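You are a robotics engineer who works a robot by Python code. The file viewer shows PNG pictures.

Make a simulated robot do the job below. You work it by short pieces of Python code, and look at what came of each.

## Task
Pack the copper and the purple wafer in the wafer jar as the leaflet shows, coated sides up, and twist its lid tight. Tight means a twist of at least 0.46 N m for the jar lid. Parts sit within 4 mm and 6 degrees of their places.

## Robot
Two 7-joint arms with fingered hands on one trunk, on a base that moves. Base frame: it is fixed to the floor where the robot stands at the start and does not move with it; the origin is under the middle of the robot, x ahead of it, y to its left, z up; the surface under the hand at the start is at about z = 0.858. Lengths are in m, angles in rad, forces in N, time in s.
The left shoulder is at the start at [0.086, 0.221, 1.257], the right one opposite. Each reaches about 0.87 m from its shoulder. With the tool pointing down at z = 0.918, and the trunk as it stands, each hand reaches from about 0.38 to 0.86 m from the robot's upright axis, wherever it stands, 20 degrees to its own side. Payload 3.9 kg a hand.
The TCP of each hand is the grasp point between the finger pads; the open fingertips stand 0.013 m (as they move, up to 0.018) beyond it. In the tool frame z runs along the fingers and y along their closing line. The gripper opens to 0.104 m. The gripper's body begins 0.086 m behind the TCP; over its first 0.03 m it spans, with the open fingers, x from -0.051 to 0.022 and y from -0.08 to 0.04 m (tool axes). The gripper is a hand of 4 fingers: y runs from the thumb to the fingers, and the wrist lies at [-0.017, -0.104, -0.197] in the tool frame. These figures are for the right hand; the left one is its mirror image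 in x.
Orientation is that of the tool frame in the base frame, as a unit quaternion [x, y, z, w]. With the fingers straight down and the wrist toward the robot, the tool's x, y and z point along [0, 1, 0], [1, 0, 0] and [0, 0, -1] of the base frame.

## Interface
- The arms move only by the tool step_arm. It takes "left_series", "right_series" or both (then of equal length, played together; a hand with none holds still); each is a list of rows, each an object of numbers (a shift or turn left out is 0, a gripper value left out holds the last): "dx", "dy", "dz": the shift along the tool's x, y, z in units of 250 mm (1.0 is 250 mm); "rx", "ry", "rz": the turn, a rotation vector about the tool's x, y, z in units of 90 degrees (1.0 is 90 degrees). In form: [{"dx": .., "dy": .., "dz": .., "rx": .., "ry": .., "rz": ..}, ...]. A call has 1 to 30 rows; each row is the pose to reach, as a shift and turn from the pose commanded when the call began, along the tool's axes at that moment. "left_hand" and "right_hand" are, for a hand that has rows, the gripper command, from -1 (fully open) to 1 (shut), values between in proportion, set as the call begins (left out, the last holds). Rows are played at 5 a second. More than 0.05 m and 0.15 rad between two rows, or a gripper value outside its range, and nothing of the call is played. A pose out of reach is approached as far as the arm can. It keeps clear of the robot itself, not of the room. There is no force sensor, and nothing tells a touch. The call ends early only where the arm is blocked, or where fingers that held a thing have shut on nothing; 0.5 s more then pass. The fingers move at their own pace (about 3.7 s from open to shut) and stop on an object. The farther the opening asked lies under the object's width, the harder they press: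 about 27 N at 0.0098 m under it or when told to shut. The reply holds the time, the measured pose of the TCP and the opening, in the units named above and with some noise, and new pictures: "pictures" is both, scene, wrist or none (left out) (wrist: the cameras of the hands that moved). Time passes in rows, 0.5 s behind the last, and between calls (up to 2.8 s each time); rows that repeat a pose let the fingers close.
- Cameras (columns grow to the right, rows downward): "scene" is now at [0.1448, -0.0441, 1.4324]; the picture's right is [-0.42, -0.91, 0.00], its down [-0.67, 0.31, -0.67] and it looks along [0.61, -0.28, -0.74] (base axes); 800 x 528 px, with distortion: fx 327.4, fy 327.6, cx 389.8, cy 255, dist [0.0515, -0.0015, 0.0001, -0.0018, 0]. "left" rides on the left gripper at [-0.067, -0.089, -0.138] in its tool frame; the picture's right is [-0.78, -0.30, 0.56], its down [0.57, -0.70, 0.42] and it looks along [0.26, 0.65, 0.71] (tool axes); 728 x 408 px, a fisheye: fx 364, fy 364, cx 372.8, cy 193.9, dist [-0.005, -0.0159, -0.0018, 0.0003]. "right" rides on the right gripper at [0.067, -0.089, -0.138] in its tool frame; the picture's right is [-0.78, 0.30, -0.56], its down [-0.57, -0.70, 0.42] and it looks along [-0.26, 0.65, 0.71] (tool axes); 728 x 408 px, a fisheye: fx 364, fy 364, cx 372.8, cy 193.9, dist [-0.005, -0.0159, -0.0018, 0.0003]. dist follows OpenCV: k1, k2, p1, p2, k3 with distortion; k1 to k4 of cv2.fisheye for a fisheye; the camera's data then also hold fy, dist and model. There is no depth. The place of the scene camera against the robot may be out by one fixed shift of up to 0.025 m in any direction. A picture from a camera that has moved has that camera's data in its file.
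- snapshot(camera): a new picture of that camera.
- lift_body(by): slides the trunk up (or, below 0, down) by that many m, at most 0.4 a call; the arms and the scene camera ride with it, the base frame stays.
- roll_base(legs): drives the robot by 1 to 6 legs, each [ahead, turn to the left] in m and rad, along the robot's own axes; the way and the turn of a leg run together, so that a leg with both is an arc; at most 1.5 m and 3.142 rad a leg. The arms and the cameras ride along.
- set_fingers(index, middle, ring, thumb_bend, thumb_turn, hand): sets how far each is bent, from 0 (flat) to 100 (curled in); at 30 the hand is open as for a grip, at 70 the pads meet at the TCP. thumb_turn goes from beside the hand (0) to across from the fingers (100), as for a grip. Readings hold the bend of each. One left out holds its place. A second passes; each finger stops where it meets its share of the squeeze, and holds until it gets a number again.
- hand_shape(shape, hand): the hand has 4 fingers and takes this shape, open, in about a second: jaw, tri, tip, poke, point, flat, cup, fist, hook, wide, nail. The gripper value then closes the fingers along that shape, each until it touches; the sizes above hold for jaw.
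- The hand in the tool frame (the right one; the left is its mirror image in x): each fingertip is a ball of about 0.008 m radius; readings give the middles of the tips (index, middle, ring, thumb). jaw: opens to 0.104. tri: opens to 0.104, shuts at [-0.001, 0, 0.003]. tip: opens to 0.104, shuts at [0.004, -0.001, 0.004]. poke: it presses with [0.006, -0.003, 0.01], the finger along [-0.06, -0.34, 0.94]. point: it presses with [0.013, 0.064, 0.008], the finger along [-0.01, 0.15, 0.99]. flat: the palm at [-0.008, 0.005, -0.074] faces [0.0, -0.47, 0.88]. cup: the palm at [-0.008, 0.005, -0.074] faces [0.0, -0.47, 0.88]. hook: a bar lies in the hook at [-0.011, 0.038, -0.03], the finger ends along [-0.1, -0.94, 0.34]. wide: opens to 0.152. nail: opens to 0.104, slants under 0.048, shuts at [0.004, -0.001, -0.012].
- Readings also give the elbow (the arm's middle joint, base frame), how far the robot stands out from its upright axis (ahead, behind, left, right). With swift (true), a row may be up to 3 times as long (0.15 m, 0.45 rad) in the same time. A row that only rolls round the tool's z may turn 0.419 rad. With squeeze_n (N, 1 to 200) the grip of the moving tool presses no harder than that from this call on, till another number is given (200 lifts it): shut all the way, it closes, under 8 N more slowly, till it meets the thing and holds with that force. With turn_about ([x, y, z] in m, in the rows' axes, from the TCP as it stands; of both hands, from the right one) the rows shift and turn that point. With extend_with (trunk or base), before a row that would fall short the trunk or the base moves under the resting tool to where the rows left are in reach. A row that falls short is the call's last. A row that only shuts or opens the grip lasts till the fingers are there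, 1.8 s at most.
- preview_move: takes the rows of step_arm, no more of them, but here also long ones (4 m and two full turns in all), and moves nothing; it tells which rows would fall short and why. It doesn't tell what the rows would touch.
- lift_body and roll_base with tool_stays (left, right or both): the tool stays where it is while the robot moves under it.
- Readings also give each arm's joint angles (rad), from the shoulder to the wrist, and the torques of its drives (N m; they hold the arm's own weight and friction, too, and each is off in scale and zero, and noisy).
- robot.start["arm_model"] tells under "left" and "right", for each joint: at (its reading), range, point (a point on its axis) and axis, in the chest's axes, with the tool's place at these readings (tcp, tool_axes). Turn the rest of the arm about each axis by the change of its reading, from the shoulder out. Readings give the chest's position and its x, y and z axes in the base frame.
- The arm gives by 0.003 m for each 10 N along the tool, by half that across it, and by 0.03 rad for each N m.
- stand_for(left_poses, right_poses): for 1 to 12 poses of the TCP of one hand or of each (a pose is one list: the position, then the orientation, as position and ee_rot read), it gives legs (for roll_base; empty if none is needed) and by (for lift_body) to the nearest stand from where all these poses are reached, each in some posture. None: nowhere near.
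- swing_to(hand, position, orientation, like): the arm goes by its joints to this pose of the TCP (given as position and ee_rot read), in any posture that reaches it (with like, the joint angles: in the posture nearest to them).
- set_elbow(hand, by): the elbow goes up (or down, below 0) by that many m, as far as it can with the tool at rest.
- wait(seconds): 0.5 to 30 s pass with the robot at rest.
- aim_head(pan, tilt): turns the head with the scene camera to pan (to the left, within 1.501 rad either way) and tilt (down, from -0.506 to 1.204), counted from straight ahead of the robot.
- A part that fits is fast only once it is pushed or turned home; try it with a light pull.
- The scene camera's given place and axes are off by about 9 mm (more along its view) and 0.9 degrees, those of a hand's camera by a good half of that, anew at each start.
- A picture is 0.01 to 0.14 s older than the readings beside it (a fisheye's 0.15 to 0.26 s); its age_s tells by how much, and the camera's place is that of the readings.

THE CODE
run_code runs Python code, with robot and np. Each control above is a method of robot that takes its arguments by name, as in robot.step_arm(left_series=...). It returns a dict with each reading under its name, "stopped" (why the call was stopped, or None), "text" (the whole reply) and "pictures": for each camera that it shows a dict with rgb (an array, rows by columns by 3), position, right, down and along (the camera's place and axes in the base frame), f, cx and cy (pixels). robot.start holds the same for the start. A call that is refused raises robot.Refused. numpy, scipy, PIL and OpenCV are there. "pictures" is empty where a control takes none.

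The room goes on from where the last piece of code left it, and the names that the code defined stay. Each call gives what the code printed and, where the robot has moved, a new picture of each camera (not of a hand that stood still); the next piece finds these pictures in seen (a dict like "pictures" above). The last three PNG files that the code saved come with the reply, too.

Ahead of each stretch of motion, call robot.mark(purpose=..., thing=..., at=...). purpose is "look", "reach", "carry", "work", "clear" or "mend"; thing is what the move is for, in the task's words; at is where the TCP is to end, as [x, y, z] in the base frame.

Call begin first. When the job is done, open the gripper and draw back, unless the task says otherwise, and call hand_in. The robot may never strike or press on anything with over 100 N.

Request:
begin()

```text
The code runs in /workdir/runs/start0.
clock: 0.0
left_position: [0.5696, 0.128, 1.1311]
left_ee_rot: [0.708, 0.706, 0.0, 0.0]
left_finger_gap: 0.1039
left_shape: jaw
left_bend: [30.0, 30.0, 30.0, 30.0, 98.0]
left_fingertips: [[-0.0127, 0.0595, 0.0031], [0.0112, 0.0602, 0.0042], [0.0357, 0.0604, 0.0001], [-0.0002, -0.0601, 0.0007]]
left_joint angles: [0.93, 0.981, -0.695, 2.162, 0.86, -1.644, 1.122]
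left_joint torques: [13.45, 4.33, 8.62, 0.92, -1.45, 0.23, 0.0]
left_elbow: [0.2896, 0.4177, 1.192]
right_position: [0.505, -0.3396, 1.1001]
right_ee_rot: [0.708, 0.707, 0.001, 0.0]
right_finger_gap: 0.1037
right_shape: jaw
right_bend: [30.0, 30.0, 30.0, 30.0, 98.0]
right_fingertips: [[0.0119, 0.0594, 0.0029], [-0.0109, 0.0599, 0.0043], [-0.0356, 0.0595, -0.0001], [-0.0004, -0.0599, 0.0007]]
right_joint angles: [0.674, 2.039, -0.77, 2.372, 1.304, -0.759, 0.937]
right_joint torques: [8.71, 8.84, 8.45, -2.72, -1.14, 0.49, 0.11]
right_elbow: [0.0826, -0.4854, 1.3715]
trunk travel left (down, up): [-0.702, 0.238]
robot x, y, heading: [-0.0009, -0.0014, -0.002]
stands out: [0.647, 0.235, 0.491, 0.566]
chest position: [-0.001, 0.0001, 1.2499]
chest axes: [[1.0, 0.0, -0.0002], [0.0, 1.0, 0.0001], [0.0002, -0.0001, 1.0]]
head pan, tilt: [-0.436, 0.834]
at 0 s; pictures: scene, right, left
```

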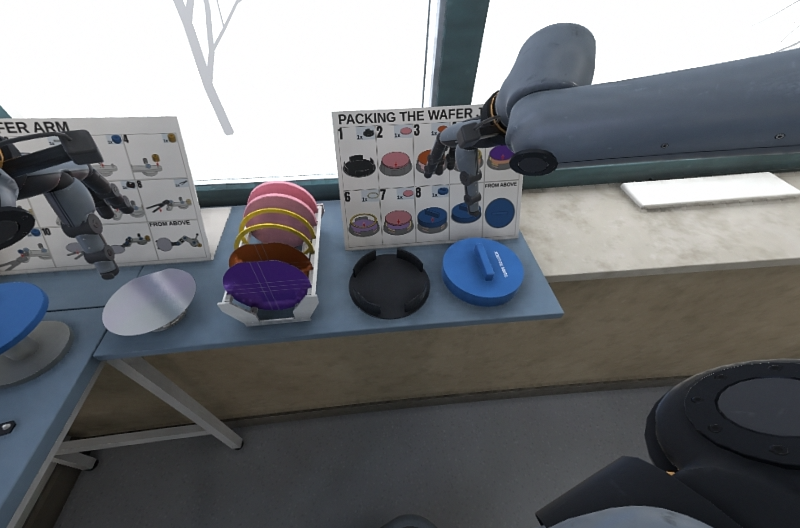

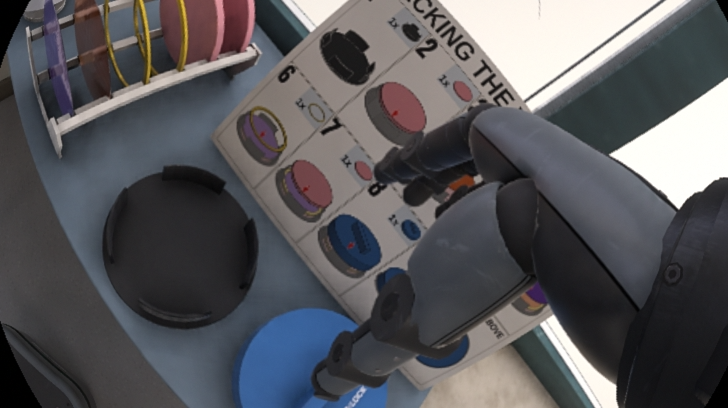

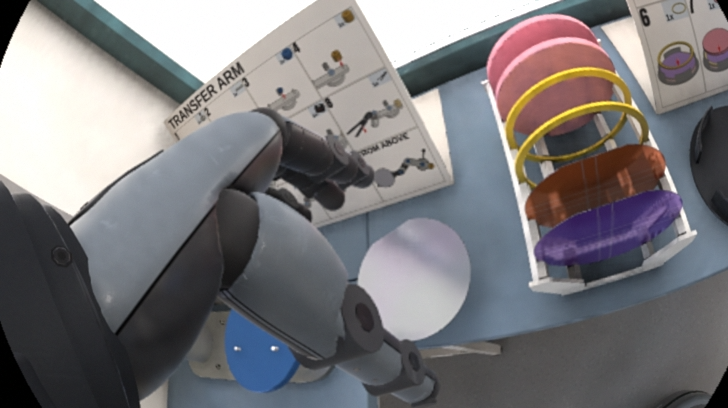

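```python
from PIL import Image
import cv2, json
print(robot.start.keys())
P=robot.start['pictures']
for k,v in P.items():
    print(k,{a:(b if a!='rgb' else b.shape) for a,b in v.items()})
def crop(img,box,s,name):
    im=Image.fromarray(img).crop(box); im=im.resize((im.width*s,im.height*s),Image.BICUBIC); im.save(name)
crop(P['scene']['rgb'],(325,95,535,260),6,'a.png')
crop(P['right']['rgb'],(200,0,580,400),3,'b.png')
crop(P['scene']['rgb'],(200,170,540,340),4,'c.png')
print(robot.start['arm_model'])
```

```text
dict_keys(['stopped', 'text', 'clock', 'left_position', 'left_ee_rot', 'left_finger_gap', 'left_shape', 'left_bend', 'left_fingertips', 'left_joint angles', 'left_joint torques', 'left_elbow', 'right_position', 'right_ee_rot', 'right_finger_gap', 'right_shape', 'right_bend', 'right_fingertips', 'right_joint angles', 'right_joint torques', 'right_elbow', 'trunk travel left (down, up)', 'robot x, y, heading', 'stands out', 'chest position', 'chest axes', 'head pan, tilt', 'pictures', 'arm_model'])
scene {'position': array([ 0.1448, -0.0441,  1.4324]), 'right': array([-0.4221, -0.9065,  0.    ]), 'down': array([-0.6722,  0.313 , -0.671 ]), 'along': array([ 0.6083, -0.2832, -0.7415]), 'f': 327.4, 'cx': 389.8, 'cy': 255.0, 'fy': 327.6, 'dist': array([ 0.0515, -0.0015,  0.0001, -0.0018,  0.    ]), 'model': 'radial', 'age_s': 0.094, 'rgb': (528, 800, 3)}
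right {'position': array([ 0.4161, -0.2716,  1.2367]), 'right': array([ 0.295 , -0.7772,  0.5559]), 'down': array([-0.7018, -0.571 , -0.4259]), 'along': array([ 0.6484, -0.2645, -0.7139]), 'f': 364.0, 'cx': 372.8, 'cy': 193.9, 'fy': 364.0, 'dist': array([-0.005 , -0.0159, -0.0018,  0.0003]), 'model': 'fisheye', 'age_s': 0.173, 'rgb': (408, 728, 3)}
left {'position': array([0.4807, 0.062 , 1.2698]), 'right': array([-0.2961, -0.775 , -0.5584]), 'down': array([-0.7014,  0.5733, -0.4238]), 'along': array([ 0.6484,  0.2661, -0.7133]), 'f': 364.0, 'cx': 372.8, 'cy': 193.9, 'fy': 364.0, 'dist': array([-0.005 , -0.0159, -0.0018,  0.0003]), 'model': 'fisheye', 'age_s': 0.214, 'rgb': (408, 728, 3)}
{'left': {'at': [0.93061, 0.9807, -0.69516, 2.16299, 0.86027, -1.64445, 1.12225], 'range': [[-1.15192, 2.96706], [-0.40143, 2.56563], [-2.56563, 2.56563], [0.03491, 2.51327], [-2.86234, 2.86234], [-2.00713, 2.00713], [-3.00197, 3.00197]], 'point': [[0.0698, 0.1536, 0.0001], [0.0863, 0.2207, 0.008], [0.1403, 0.2847, -0.0144], [0.2898, 0.4167, -0.0602], [0.351, 0.3272, -0.0282], [0.4651, 0.1457, 0.0791], [0.4982, 0.1456, 0.0352]], 'axis': [[0.0, -0.9554, -0.2955], [0.5973, -0.2369, 0.7662], [-0.6233, -0.7384, 0.2575], [0.0051, -0.3331, -0.9429], [-0.301, 0.8986, -0.3191], [-0.7196, -0.4337, -0.5424], [-0.602, 0.0001, 0.7985]], 'slides': [False, False, False, False, False, False, False], 'tcp': [0.5696, 0.1288, -0.1174], 'tool_axes': [[0.0, 1.0, -0.0001], [1.0, 0.0, 0.0002], [0.0002, -0.0001, -1.0]]}, 'right': {'at': [0.6744, 2.0382, -0.76986, 2.37243, 1.30463, -0.75957, 0.93707], 'range': [[-1.15192, 2.96706], [-0.40143, 2.56563], [-2.56563, 2.56563], [0.03491, 2.51327], [-2.86234, 2.86234], [-2.00713, 2.00713], [-3.00197, 3.00197]], 'point': [[0.0698, -0.1535, 0.0001], [0.0826, -0.2216,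 0.0044], [0.0736, -0.3, 0.0405], [0.082, -0.487, 0.1232], [0.1842, -0.4482, 0.0944], [0.4006, -0.3564, 0.047], [0.4337, -0.3563, 0.0031]], 'axis': [[0.0, -0.9553, 0.2956], [-0.781, -0.1846, -0.5967], [-0.1041, -0.9035, 0.4158], [0.1014, 0.4062, 0.9081], [0.763, 0.5541, -0.333], [0.6426, -0.5942, 0.4837], [0.6016, 0.0003, -0.7988]], 'slides': [False, False, False, False, False, False, False], 'tcp': [0.505, -0.3394, -0.1496], 'tool_axes': [[0.0018, 1.0, 0.0017], [1.0, -0.0018, -0.0003], [-0.0003, 0.0017, -1.0]]}}
at 0 s; pictures: a.png, b.png, c.png
```

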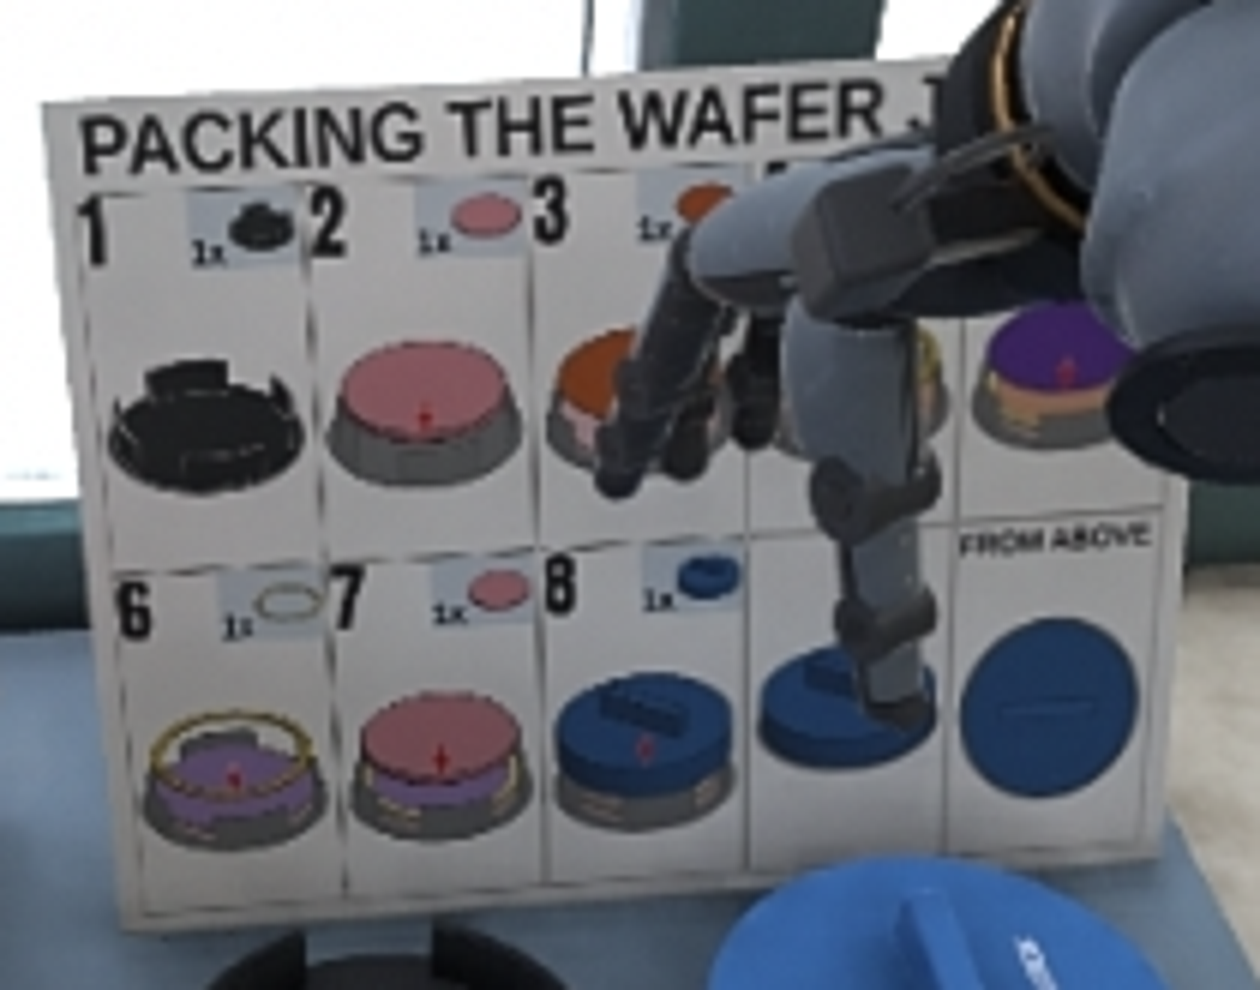

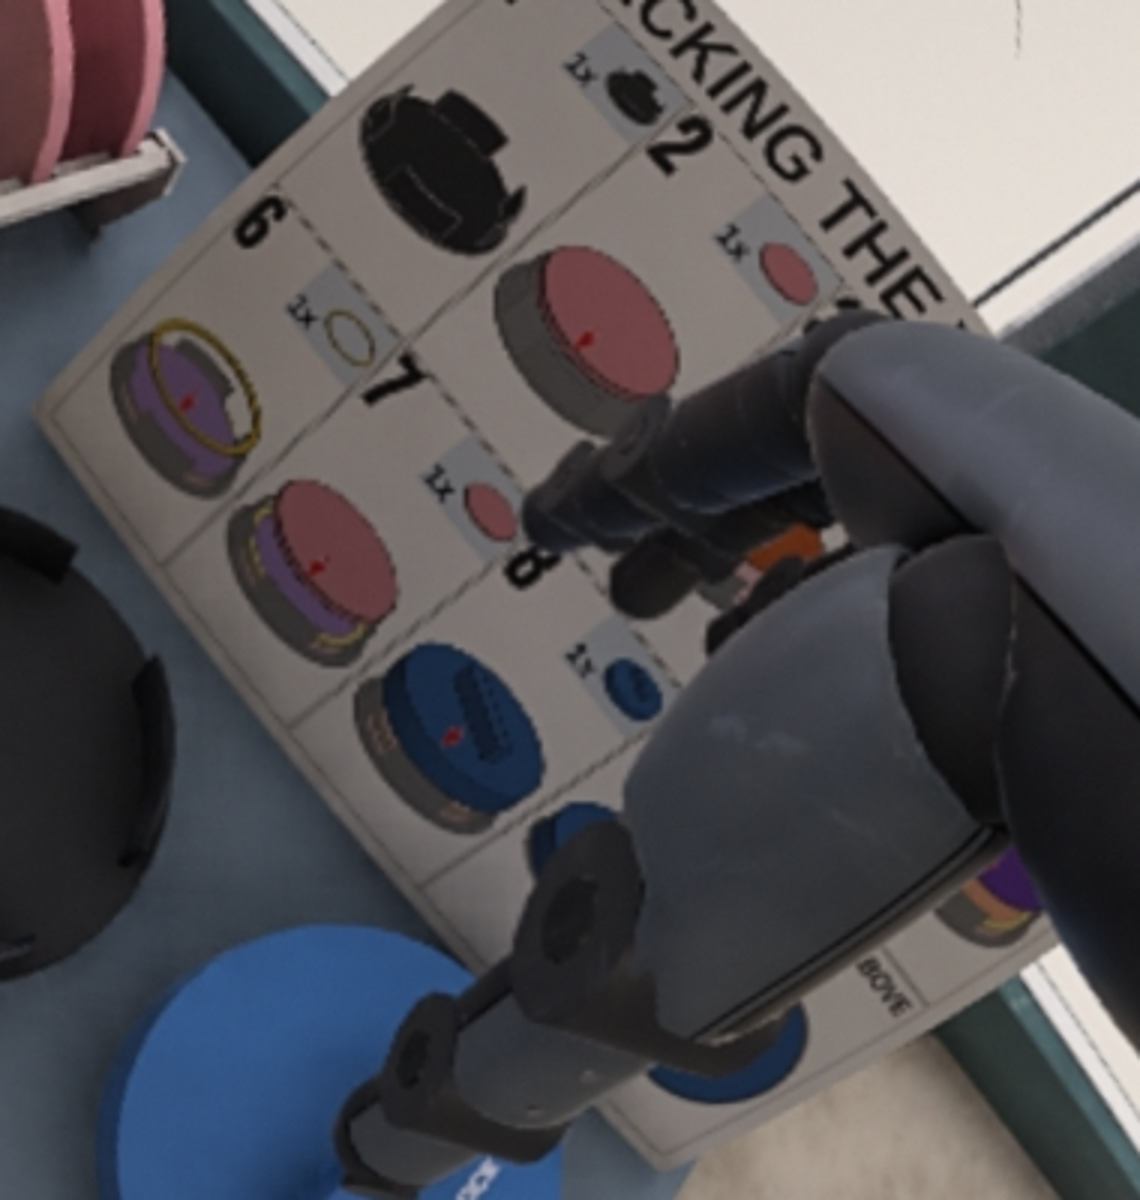

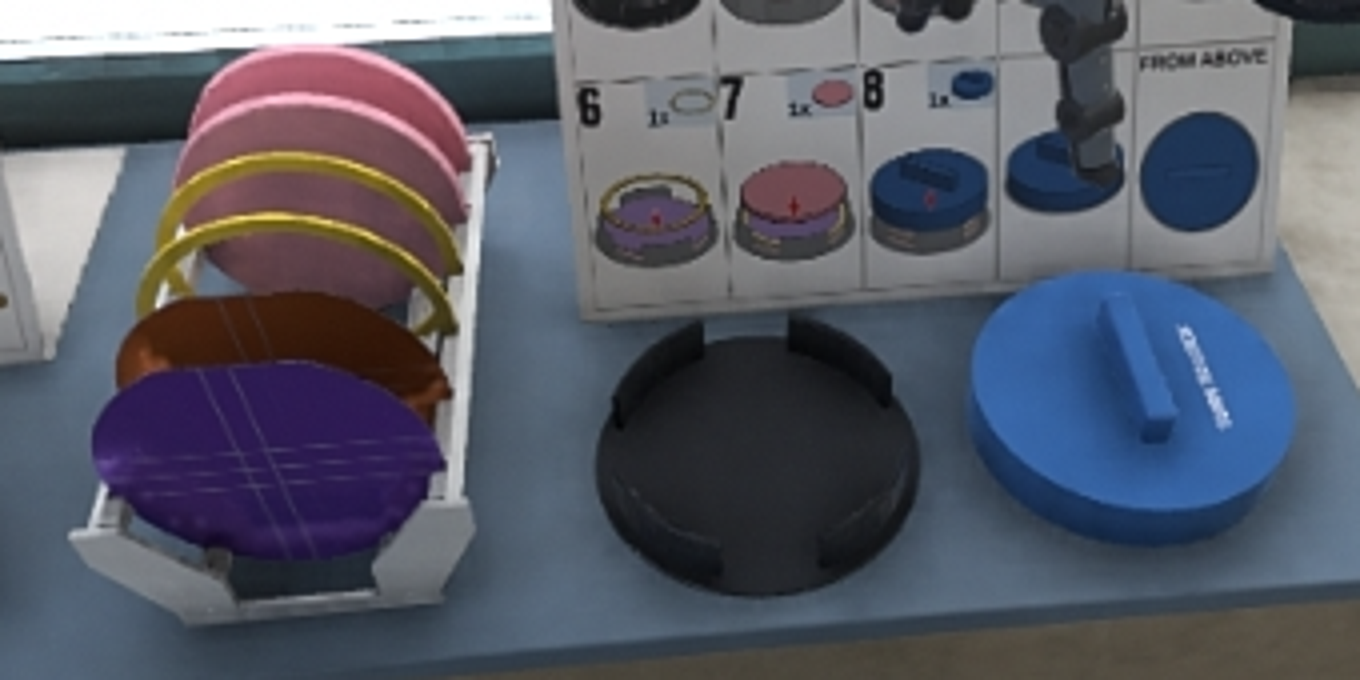

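```python
from scipy.spatial.transform import Rotation as Rot
from scipy.optimize import least_squares
np.set_printoptions(precision=4,suppress=True,linewidth=160)
def camR(c):
    M=np.array([c['right'],c['down'],c['along']],float)
    u,s,vt=np.linalg.svd(M); return u@vt
def proj(c,X):
    X=np.atleast_2d(np.array(X,float)); q=(X-c['position'])@camR(c).T
    d=c['dist']
    if c['model']=='fisheye':
        r=np.hypot(q[:,0],q[:,1])+1e-12; th=np.arctan2(r,q[:,2])
        td=th*(1+d[0]*th**2+d[1]*th**4+d[2]*th**6+d[3]*th**8)
        x=q[:,0]/r*td; y=q[:,1]/r*td
    else:
        a=q[:,0]/q[:,2]; b=q[:,1]/q[:,2]; r2=a*a+b*b
        k=1+d[0]*r2+d[1]*r2**2+d[4]*r2**3
        x=a*k+2*d[2]*a*b+d[3]*(r2+2*a*a); y=b*k+d[2]*(r2+2*b*b)+2*d[3]*a*b
    return np.stack([c['f']*x+c['cx'],c['fy']*y+c['cy']],1)
def ray(c,uv):
    uv=np.atleast_2d(np.array(uv,float))
    K=np.array([[c['f'],0,c['cx']],[0,c['fy'],c['cy']],[0,0,1]])
    if c['model']=='fisheye':
        x=(uv[:,0]-c['cx'])/c['f']; y=(uv[:,1]-c['cy'])/c['fy']; td=np.hypot(x,y)+1e-12; th=td.copy(); d=c['dist']
        for _ in range(30): th=td/(1+d[0]*th**2+d[1]*th**4+d[2]*th**6+d[3]*th**8)
        q=np.stack([x/td*np.sin(th),y/td*np.sin(th),np.cos(th)],1)
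    else:
        p=cv2.undistortPoints(uv.reshape(-1,1,2),K,np.array(c['dist'])).reshape(-1,2)
        q=np.c_[p,np.ones(len(p))]; q/=np.linalg.norm(q,axis=1)[:,None]
    return q@camR(c)
def onz(c,uv,z):
    r=ray(c,uv); t=(z-c['position'][2])/r[:,2]; return c['position']+r*t[:,None]
def tri(*obs):
    A=np.zeros((3,3)); b=np.zeros(3)
    for c,uv in obs:
        r=ray(c,uv)[0]; M=np.eye(3)-np.outer(r,r); A+=M; b+=M@c['position']
    X=np.linalg.solve(A,b)
    return X,[np.round(proj(c,X)[0]-np.array(uv),1) for c,uv in obs]
from PIL import ImageDraw
def gcrop(img,box,s,name,step=20,curves=(),pts=(),gamma=1.0):
    if gamma!=1.0: img=(255*(img/255.)**gamma).astype(np.uint8)
    im=Image.fromarray(img).crop(box); im=im.resize((int(im.width*s),int(im.height*s)),Image.BICUBIC)
    d=ImageDraw.Draw(im)
    f=lambda p:((p[0]-box[0]+.5)*s,(p[1]-box[1]+.5)*s)
    if step:
        for x in range((box[0]//step+1)*step,box[2],step):
            d.line([f((x,box[1]-.5)),(f((x,0))[0],8)],fill=(255,0,0)); d.text((f((x,0))[0]+2,8),str(x),fill=(255,0,0))
            for y in range((box[1]//step+1)*step,box[3],step):
                a,b=f((x,y)); d.line([(a-2,b),(a+2,b)],fill=(0,255,0)); d.line([(a,b-2),(a,b+2)],fill=(0,255,0))
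        for y in range((box[1]//step+1)*step,box[3],step):
            d.text((2,f((0,y))[1]-5),str(y),fill=(255,0,0))
    cols=[(0,255,255),(255,0,255),(0,255,0),(255,255,0),(255,128,0),(255,0,0),(255,255,255)]
    for i,cv in enumerate(curves):
        d.line([f(p) for p in cv],fill=cols[i%len(cols)],width=1)
    for p in pts:
        a,b=f(p); d.ellipse([a-3,b-3,a+3,b+3],outline=(255,0,0))
    im.save(name)
def avg(cam,n=6):
    L=[robot.snapshot(camera=cam)['pictures'][cam] for _ in range(n)]
    c=dict(L[-1]); c['rgb']=np.mean([l['rgb'].astype(float) for l in L],0).round().astype(np.uint8)
    for k in ('position','right','down','along'): c[k]=np.mean([l[k] for l in L],0)
    return c
r=robot.snapshot(camera='scene'); print(r.keys(), r['text'])
S0=avg('scene');R0=avg('right');L0=avg('left')
print(S0['position'],R0['position'],L0['position'])
gcrop(S0['rgb'],(205,170,340,335),7,'a.png',10)
gcrop(R0['rgb'],(0,0,280,170),5,'b.png',10)
gcrop(L0['rgb'],(470,0,728,310),4,'c.png',20)
```

```text
dict_keys(['stopped', 'text', 'taken', 'pictures']) taken
[ 0.1448 -0.0441  1.4324] [ 0.4161 -0.2716  1.2367] [0.4807 0.062  1.2698]
at 0 s; pictures: a.png, b.png, c.png
```

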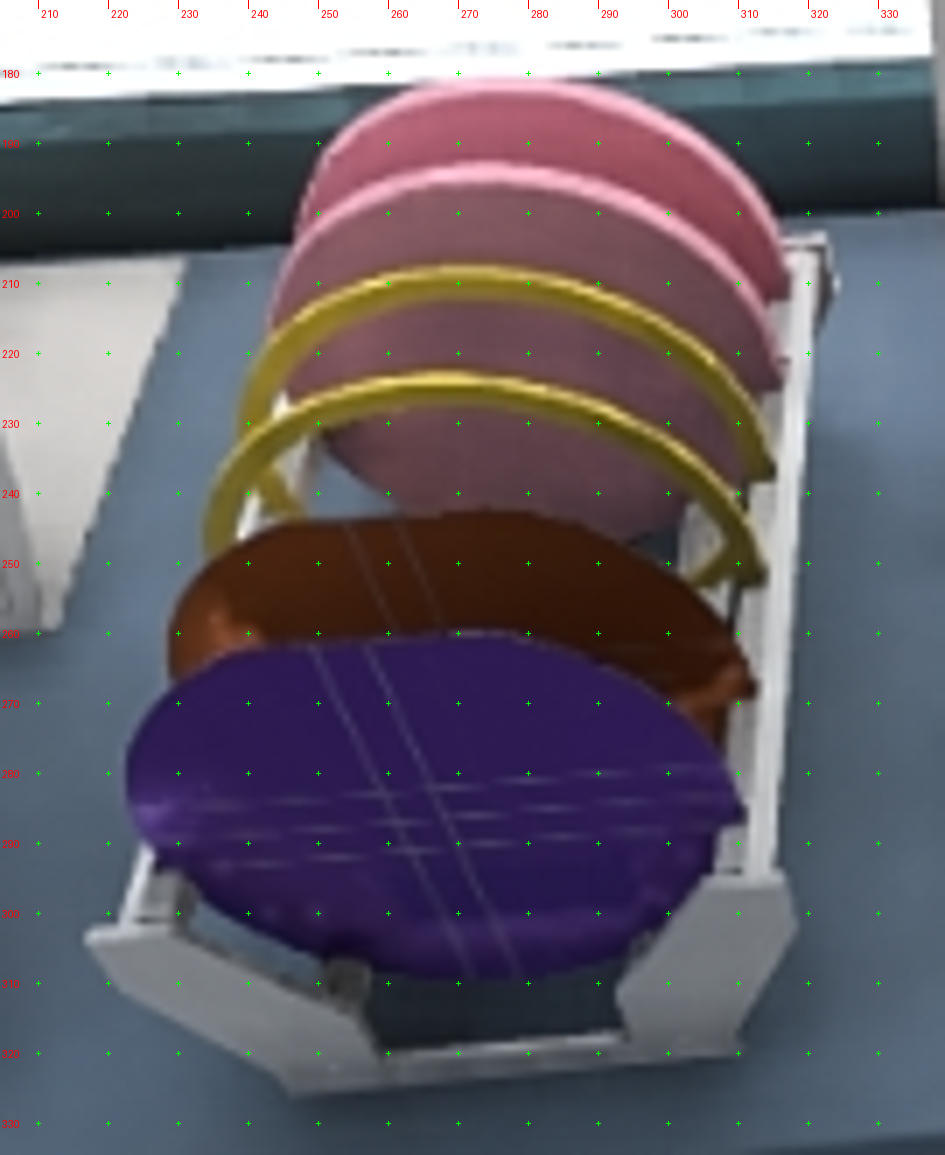

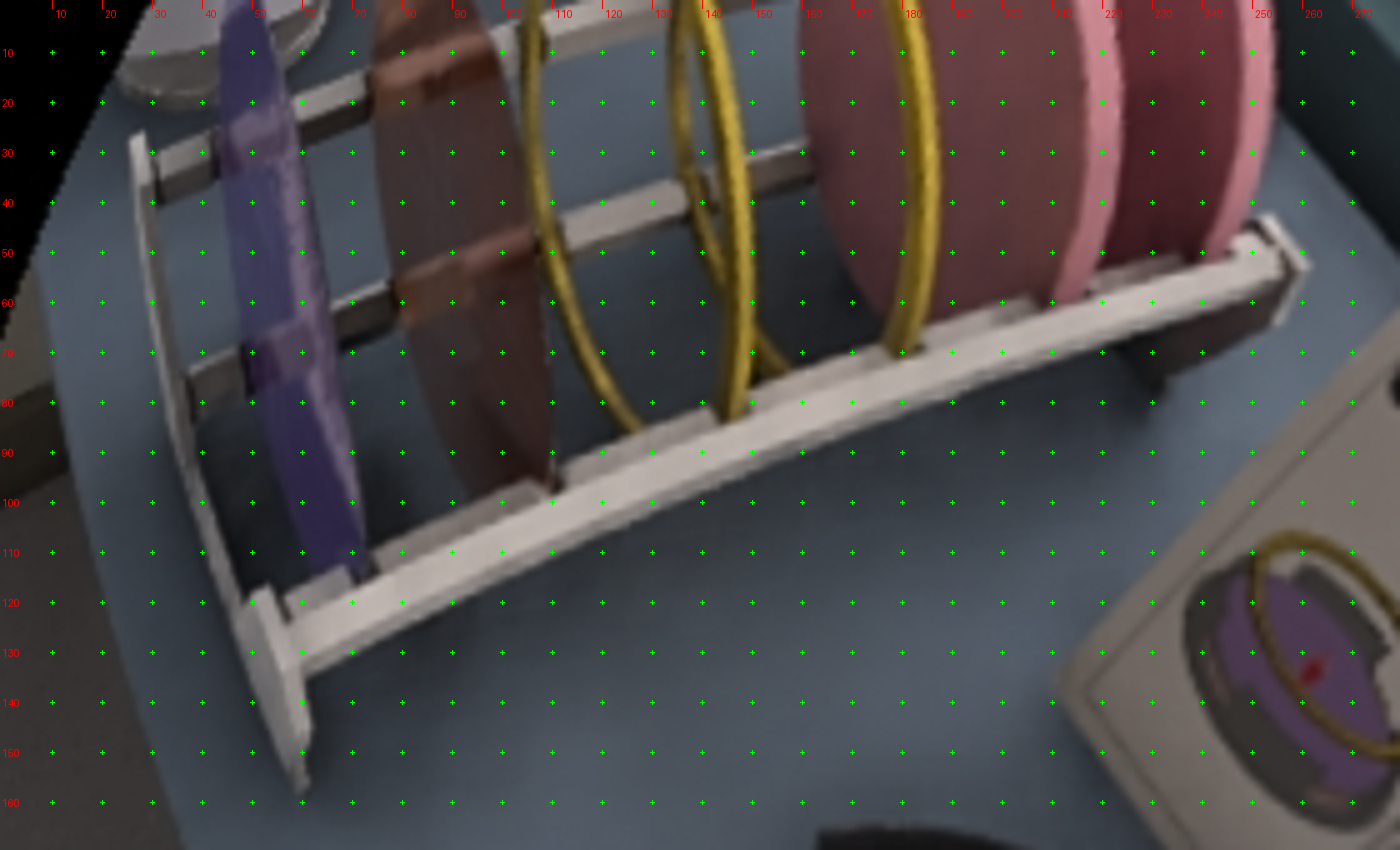

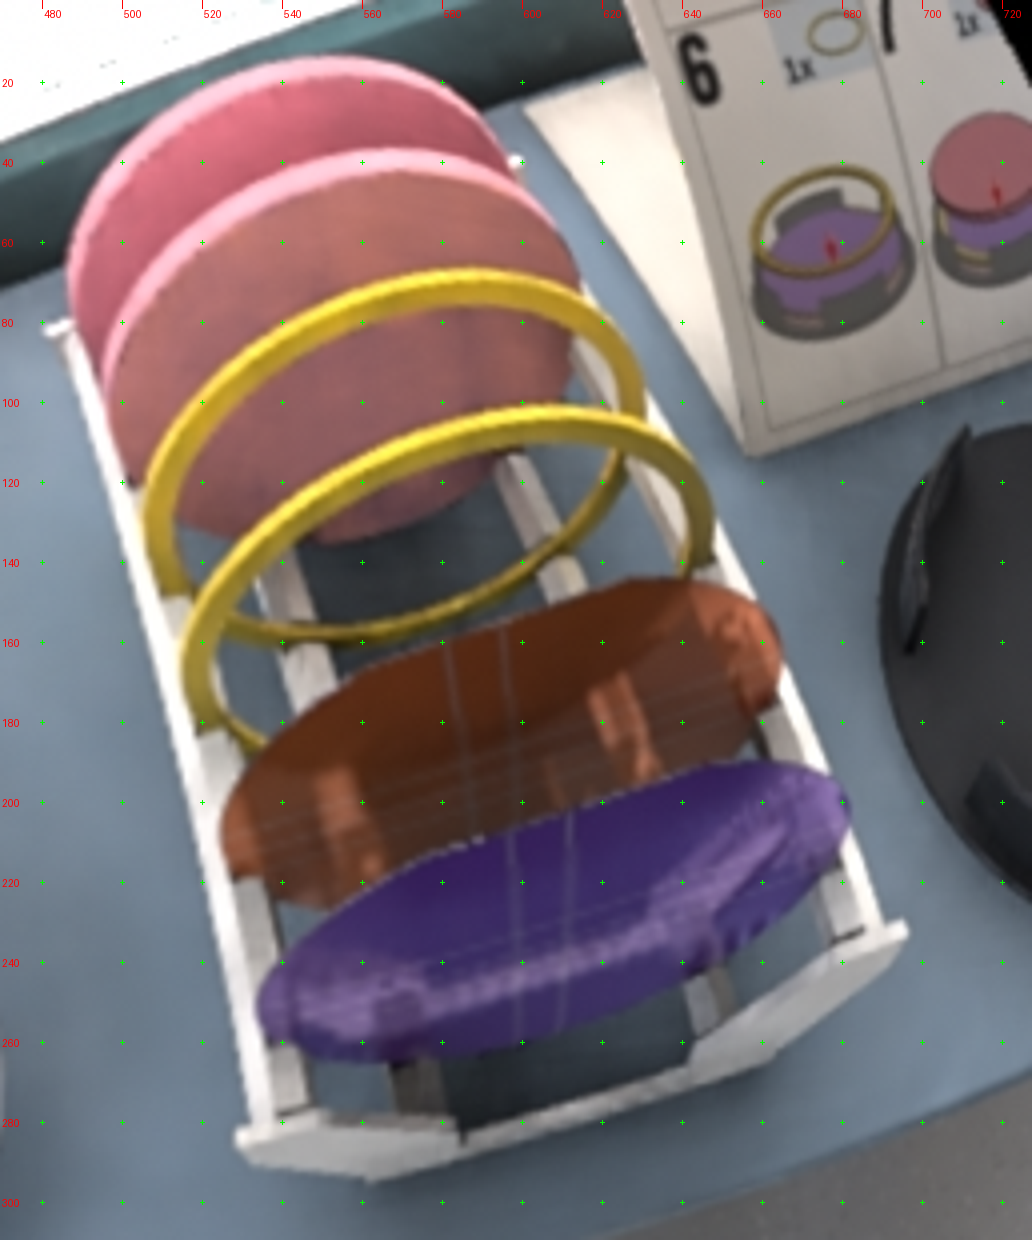

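```python
gcrop(S0['rgb'],(335,225,535,330),7,'a.png',10,gamma=0.6)
gcrop(R0['rgb'],(90,150,275,340),6,'b.png',10,gamma=0.5)
gcrop(R0['rgb'],(220,290,440,408),6,'c.png',10,gamma=0.8)
print('leaflet BL',tri((S0,(345.3,250)),(R0,(211.5,136)),(L0,(656.5,113.5))))
print('leaflet BR',tri((S0,(518,237.5)),(R0,(420,390))))
print('rack FR top',tri((S0,(316,294)),(R0,(61.5,143)),(L0,(695,230))))
print('rack FL top',tri((S0,(217,303)),(L0,(528.5,283))))
print('rack BR top',tri((S0,(322,203)),(R0,(261.5,52)),(L0,(599,38.5))))
print(onz(S0,[(349,283),(430,283),(390,318),(563,315),(94,357),(520,230)],0.858))
```

```text
leaflet BL (array([ 0.6763, -0.1812,  0.858 ]), [array([ 2.9, -1.1]), array([-3.2, -0.9]), array([-2.6,  0.8])])
leaflet BR (array([ 0.5257, -0.5647,  0.8723]), [array([ 0.8, -0.4]), array([-1.4, -0.7])])
rack FR top (array([ 0.5227, -0.0796,  0.9278]), [array([5.6, 0.3]), array([-2.4, -6.4]), array([-4.1,  1.8])])
rack FL top (array([0.5755, 0.0856, 0.9413]), [array([ 3.7, -2.5]), array([-4.4,  6.1])])
rack BR top (array([ 0.768 , -0.1671,  0.938 ]), [array([ 3.9, -1. ]), array([-3.6, -1.9]), array([-3.4,  1.1])])
[[ 0.5787 -0.1475  0.858 ]
 [ 0.5037 -0.3085  0.858 ]
 [ 0.4609 -0.1918  0.858 ]
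 [ 0.3221 -0.5103  0.858 ]
 [ 0.6161  0.3174  0.858 ]
 [ 0.5543 -0.5974  0.858 ]]
at 0 s; pictures: a.png, b.png, c.png
```

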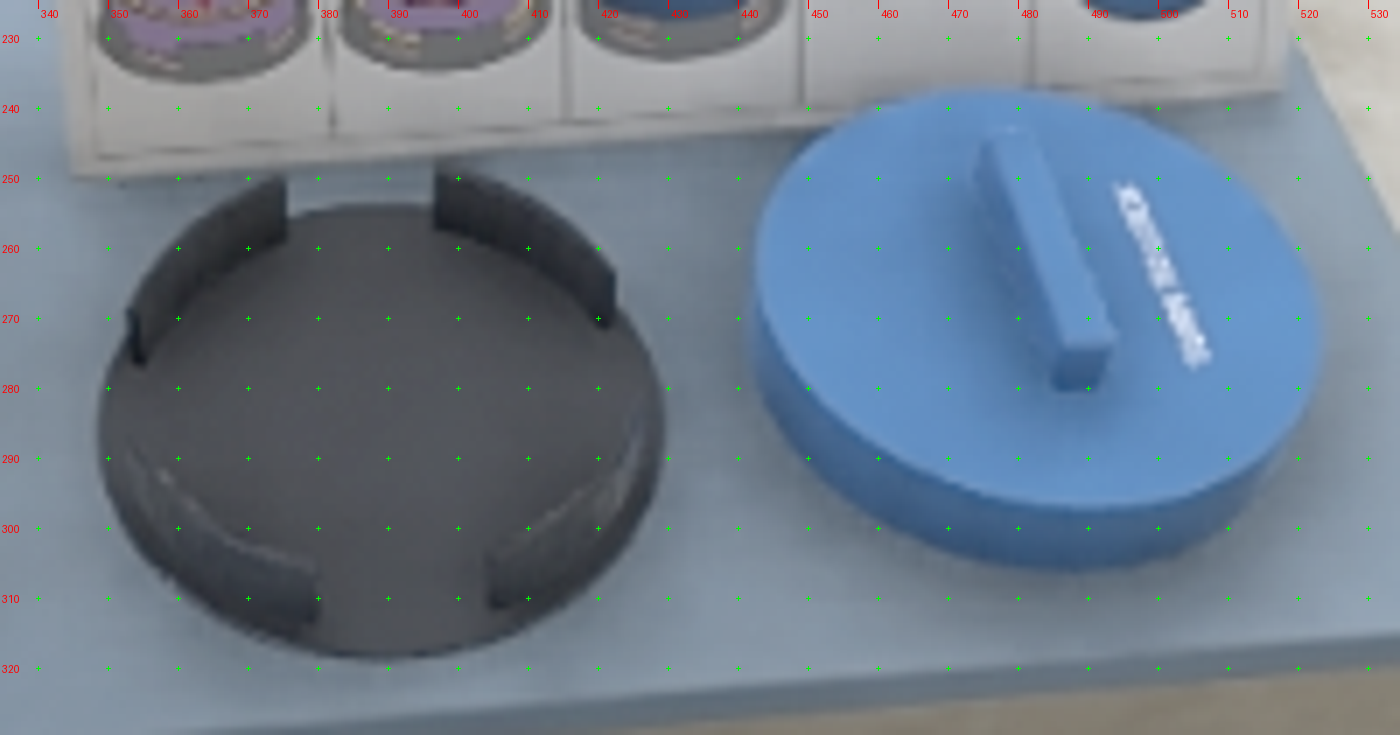

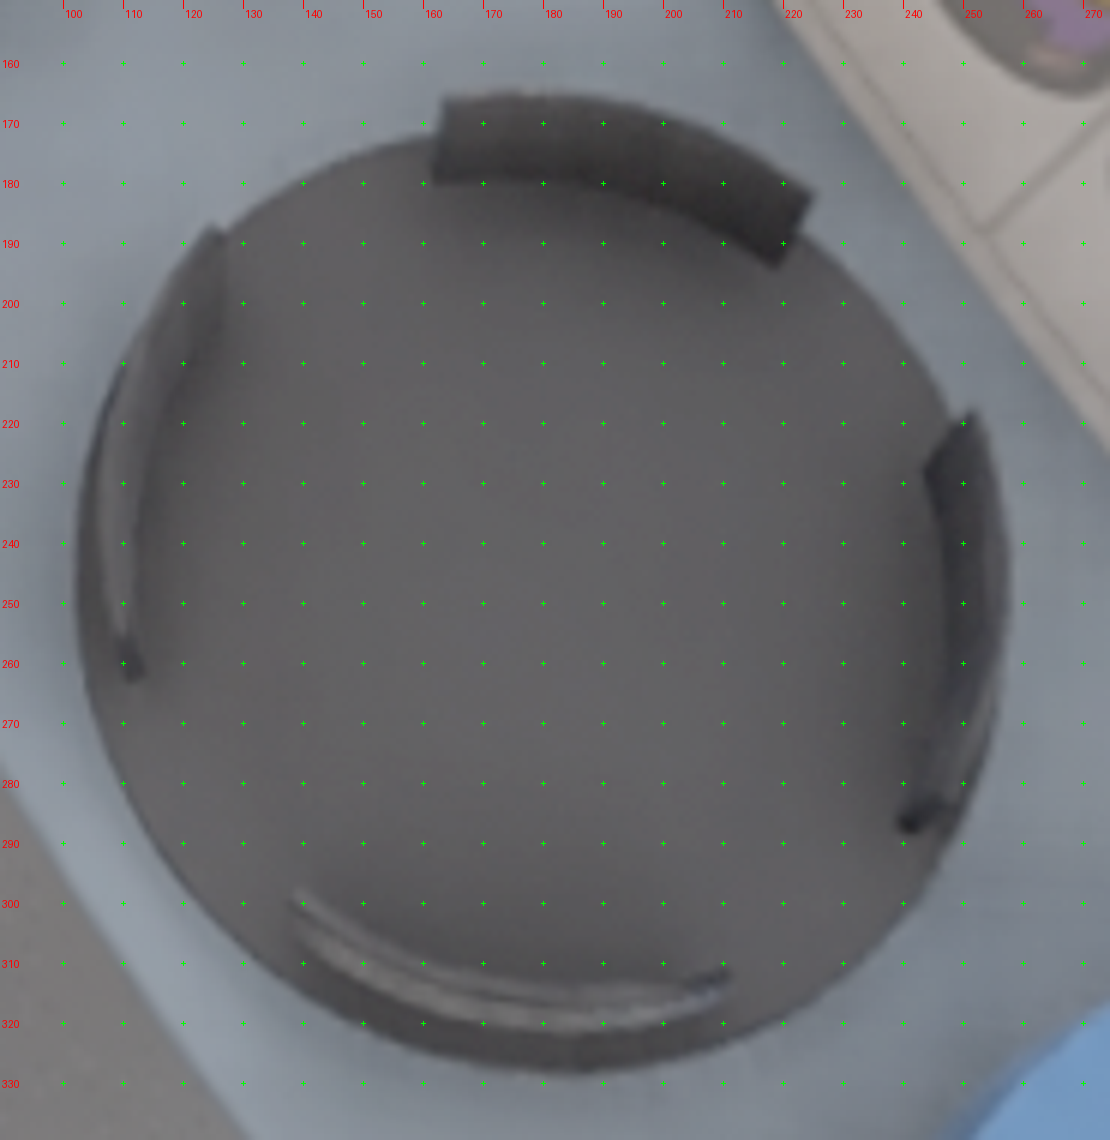

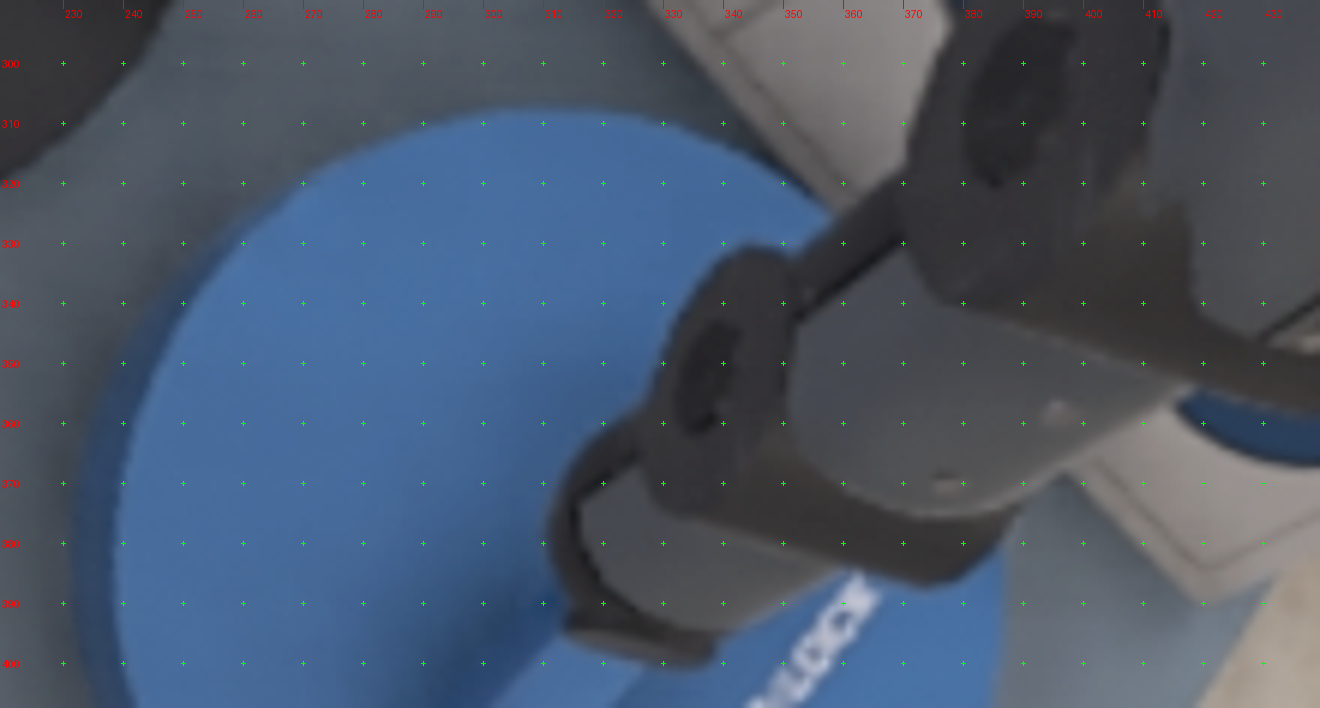

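```python
AM=robot.start['arm_model']
def fk(h,q,full=False):
    m=AM[h]; R=np.eye(3); t=np.zeros(3); pts=[]; axs=[]
    for i in range(7):
        a=np.array(m['axis'][i]); a=a/np.linalg.norm(a); p=np.array(m['point'][i])
        pts.append(R@p+t); axs.append(R@a)
        Ri=Rot.from_rotvec(a*(q[i]-m['at'][i])).as_matrix(); ti=p-Ri@p
        t=R@ti+t; R=R@Ri
    T=np.array(m['tool_axes']).T
    P_=R@np.array(m['tcp'])+t; RR=R@T
    return (P_,RR,np.array(pts),np.array(axs)) if full else (P_,RR)
CH=np.array([-0.001,0.0001,1.2499])
def ik(h,p,R,q0,ch=None,it=150,center=0.02):
    ch=CH if ch is None else ch
    rg=np.array(AM[h]['range']); q=np.array(q0,float); mid=rg.mean(1); hw=(rg[:,1]-rg[:,0])/2
    for k in range(it):
        P_,RR,pts,axs=fk(h,q,True)
        e=np.r_[p-ch-P_,0.3*Rot.from_matrix(R@RR.T).as_rotvec()]
        J=np.r_[np.cross(axs,P_-pts).T,0.3*axs.T]
        Ji=J.T@np.linalg.inv(J@J.T+1e-4*np.eye(6))
        dq=Ji@e+(np.eye(7)-Ji@J)@(-center*5*((q-mid)/hw)**5)*(k<it-10)
        n=np.abs(dq).max()
        if n>0.2: dq*=0.2/n
        q=np.clip(q+dq,rg[:,0]+.02,rg[:,1]-.02)
        if n<1e-4: break
    P_,RR=fk(h,q)
    err=np.linalg.norm(np.r_[p-ch-P_,0.3*Rot.from_matrix(R@RR.T).as_rotvec()])
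    return q,err,np.min(np.minimum(q-rg[:,0],rg[:,1]-q))
def frame(y,z):
    z=np.array(z,float); z/=np.linalg.norm(z); y=np.array(y,float); y=y-z*(y@z); y/=np.linalg.norm(y)
    return np.array([np.cross(y,z),y,z]).T
UP=np.array([0,0,1.])
def hd(a): return np.array([np.cos(np.radians(a)),np.sin(np.radians(a)),0])
def Rplace(yaw,tilt):
    t=np.radians(tilt); return frame(-UP,hd(yaw)*np.cos(t)-UP*np.sin(t))
def Rpick(yaw,side):
    s=np.radians(side); return frame(hd(yaw),-UP*np.cos(s)-hd(yaw+90)*np.sin(s))
rng=np.random.default_rng(0)
for h in ('left','right'):
    rg=np.array(AM[h]['range'])
    for nm,p,R in [('pick back',[0.78,-0.09,1.0],Rpick(-20,0)),('pick front',[0.57,-0.01,1.0],Rpick(-20,0)),('place',[0.48,-0.2,0.89],Rplace(-24,30)),('place hi',[0.49,-0.2,0.98],Rplace(-24,30))]:
        sols=[]
        for k in range(10):
            q,e,m=ik(h,np.array(p),R,AM[h]['at'] if k==0 else rng.uniform(rg[:,0],rg[:,1]))
            if e<2e-3 and not any(np.abs(q-s).max()<0.5 for s in sols):
                sols.append(q); print(h,nm,q.round(2),round(m,2),'elbow',(fk(h,q,True)[2][3]+CH).round(2))
```

```text
left pick front [ 1.07  0.78 -1.2   1.97  0.69 -1.23  1.12] 0.54 elbow [0.33 0.36 1.18]
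left pick front [ 0.54  0.13 -0.58  1.85  0.16 -1.59  0.47] 0.42 elbow [0.25 0.23 1.01]
left place [ 1.62  0.08 -1.75  1.29 -1.88  0.95  1.29] 0.49 elbow [0.37 0.13 1.25]
left place [ 1.2   0.14 -1.57  1.62  0.74 -1.28 -1.69] 0.54 elbow [0.35 0.18 1.14]
left place hi [ 1.71  0.21 -1.6   1.39 -1.8   1.08  1.21] 0.61 elbow [0.37 0.15 1.29]
right pick back [ 1.29  0.41 -1.18  0.94  0.74 -1.22  1.23] 0.79 elbow [ 0.37 -0.24  1.2 ]
right pick front [ 1.4   0.73 -1.51  1.94  0.83 -1.53  1.94] 0.48 elbow [ 0.36 -0.32  1.25]
right pick front [ 1.76  0.69 -1.72  1.61 -1.97  1.26 -1.39] 0.75 elbow [ 0.36 -0.28  1.34]
right pick front [ 0.46 -0.26 -0.46  1.65 -0.53 -1.73  0.81] 0.14 elbow [ 0.21 -0.12  1.01]
right pick front [ 0.46 -0.2  -0.21  1.84  2.65  1.77 -2.63] 0.2 elbow [ 0.22 -0.15  1.01]
right place [ 0.82  1.12 -1.44  2.27  0.57 -1.39 -1.22] 0.24 elbow [ 0.25 -0.45  1.17]
right place [ 1.11  1.13 -1.46  2.02 -2.26  1.26  1.73] 0.49 elbow [ 0.28 -0.43  1.23]
right place [-0.2  -0.27 -0.04  2.19  2.76  1.6   0.21] 0.1 elbow [ 0.05 -0.14  0.97]
right place hi [ 1.08  1.25 -1.42  2.42  0.85 -1.44 -1.22] 0.1 elbow [ 0.26 -0.45  1.24]
right place hi [ 1.44  1.24 -1.59  2.1  -2.    1.25  1.7 ] 0.41 elbow [ 0.28 -0.43  1.31]
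at 0 s; pictures: none, as the robot has not moved
```

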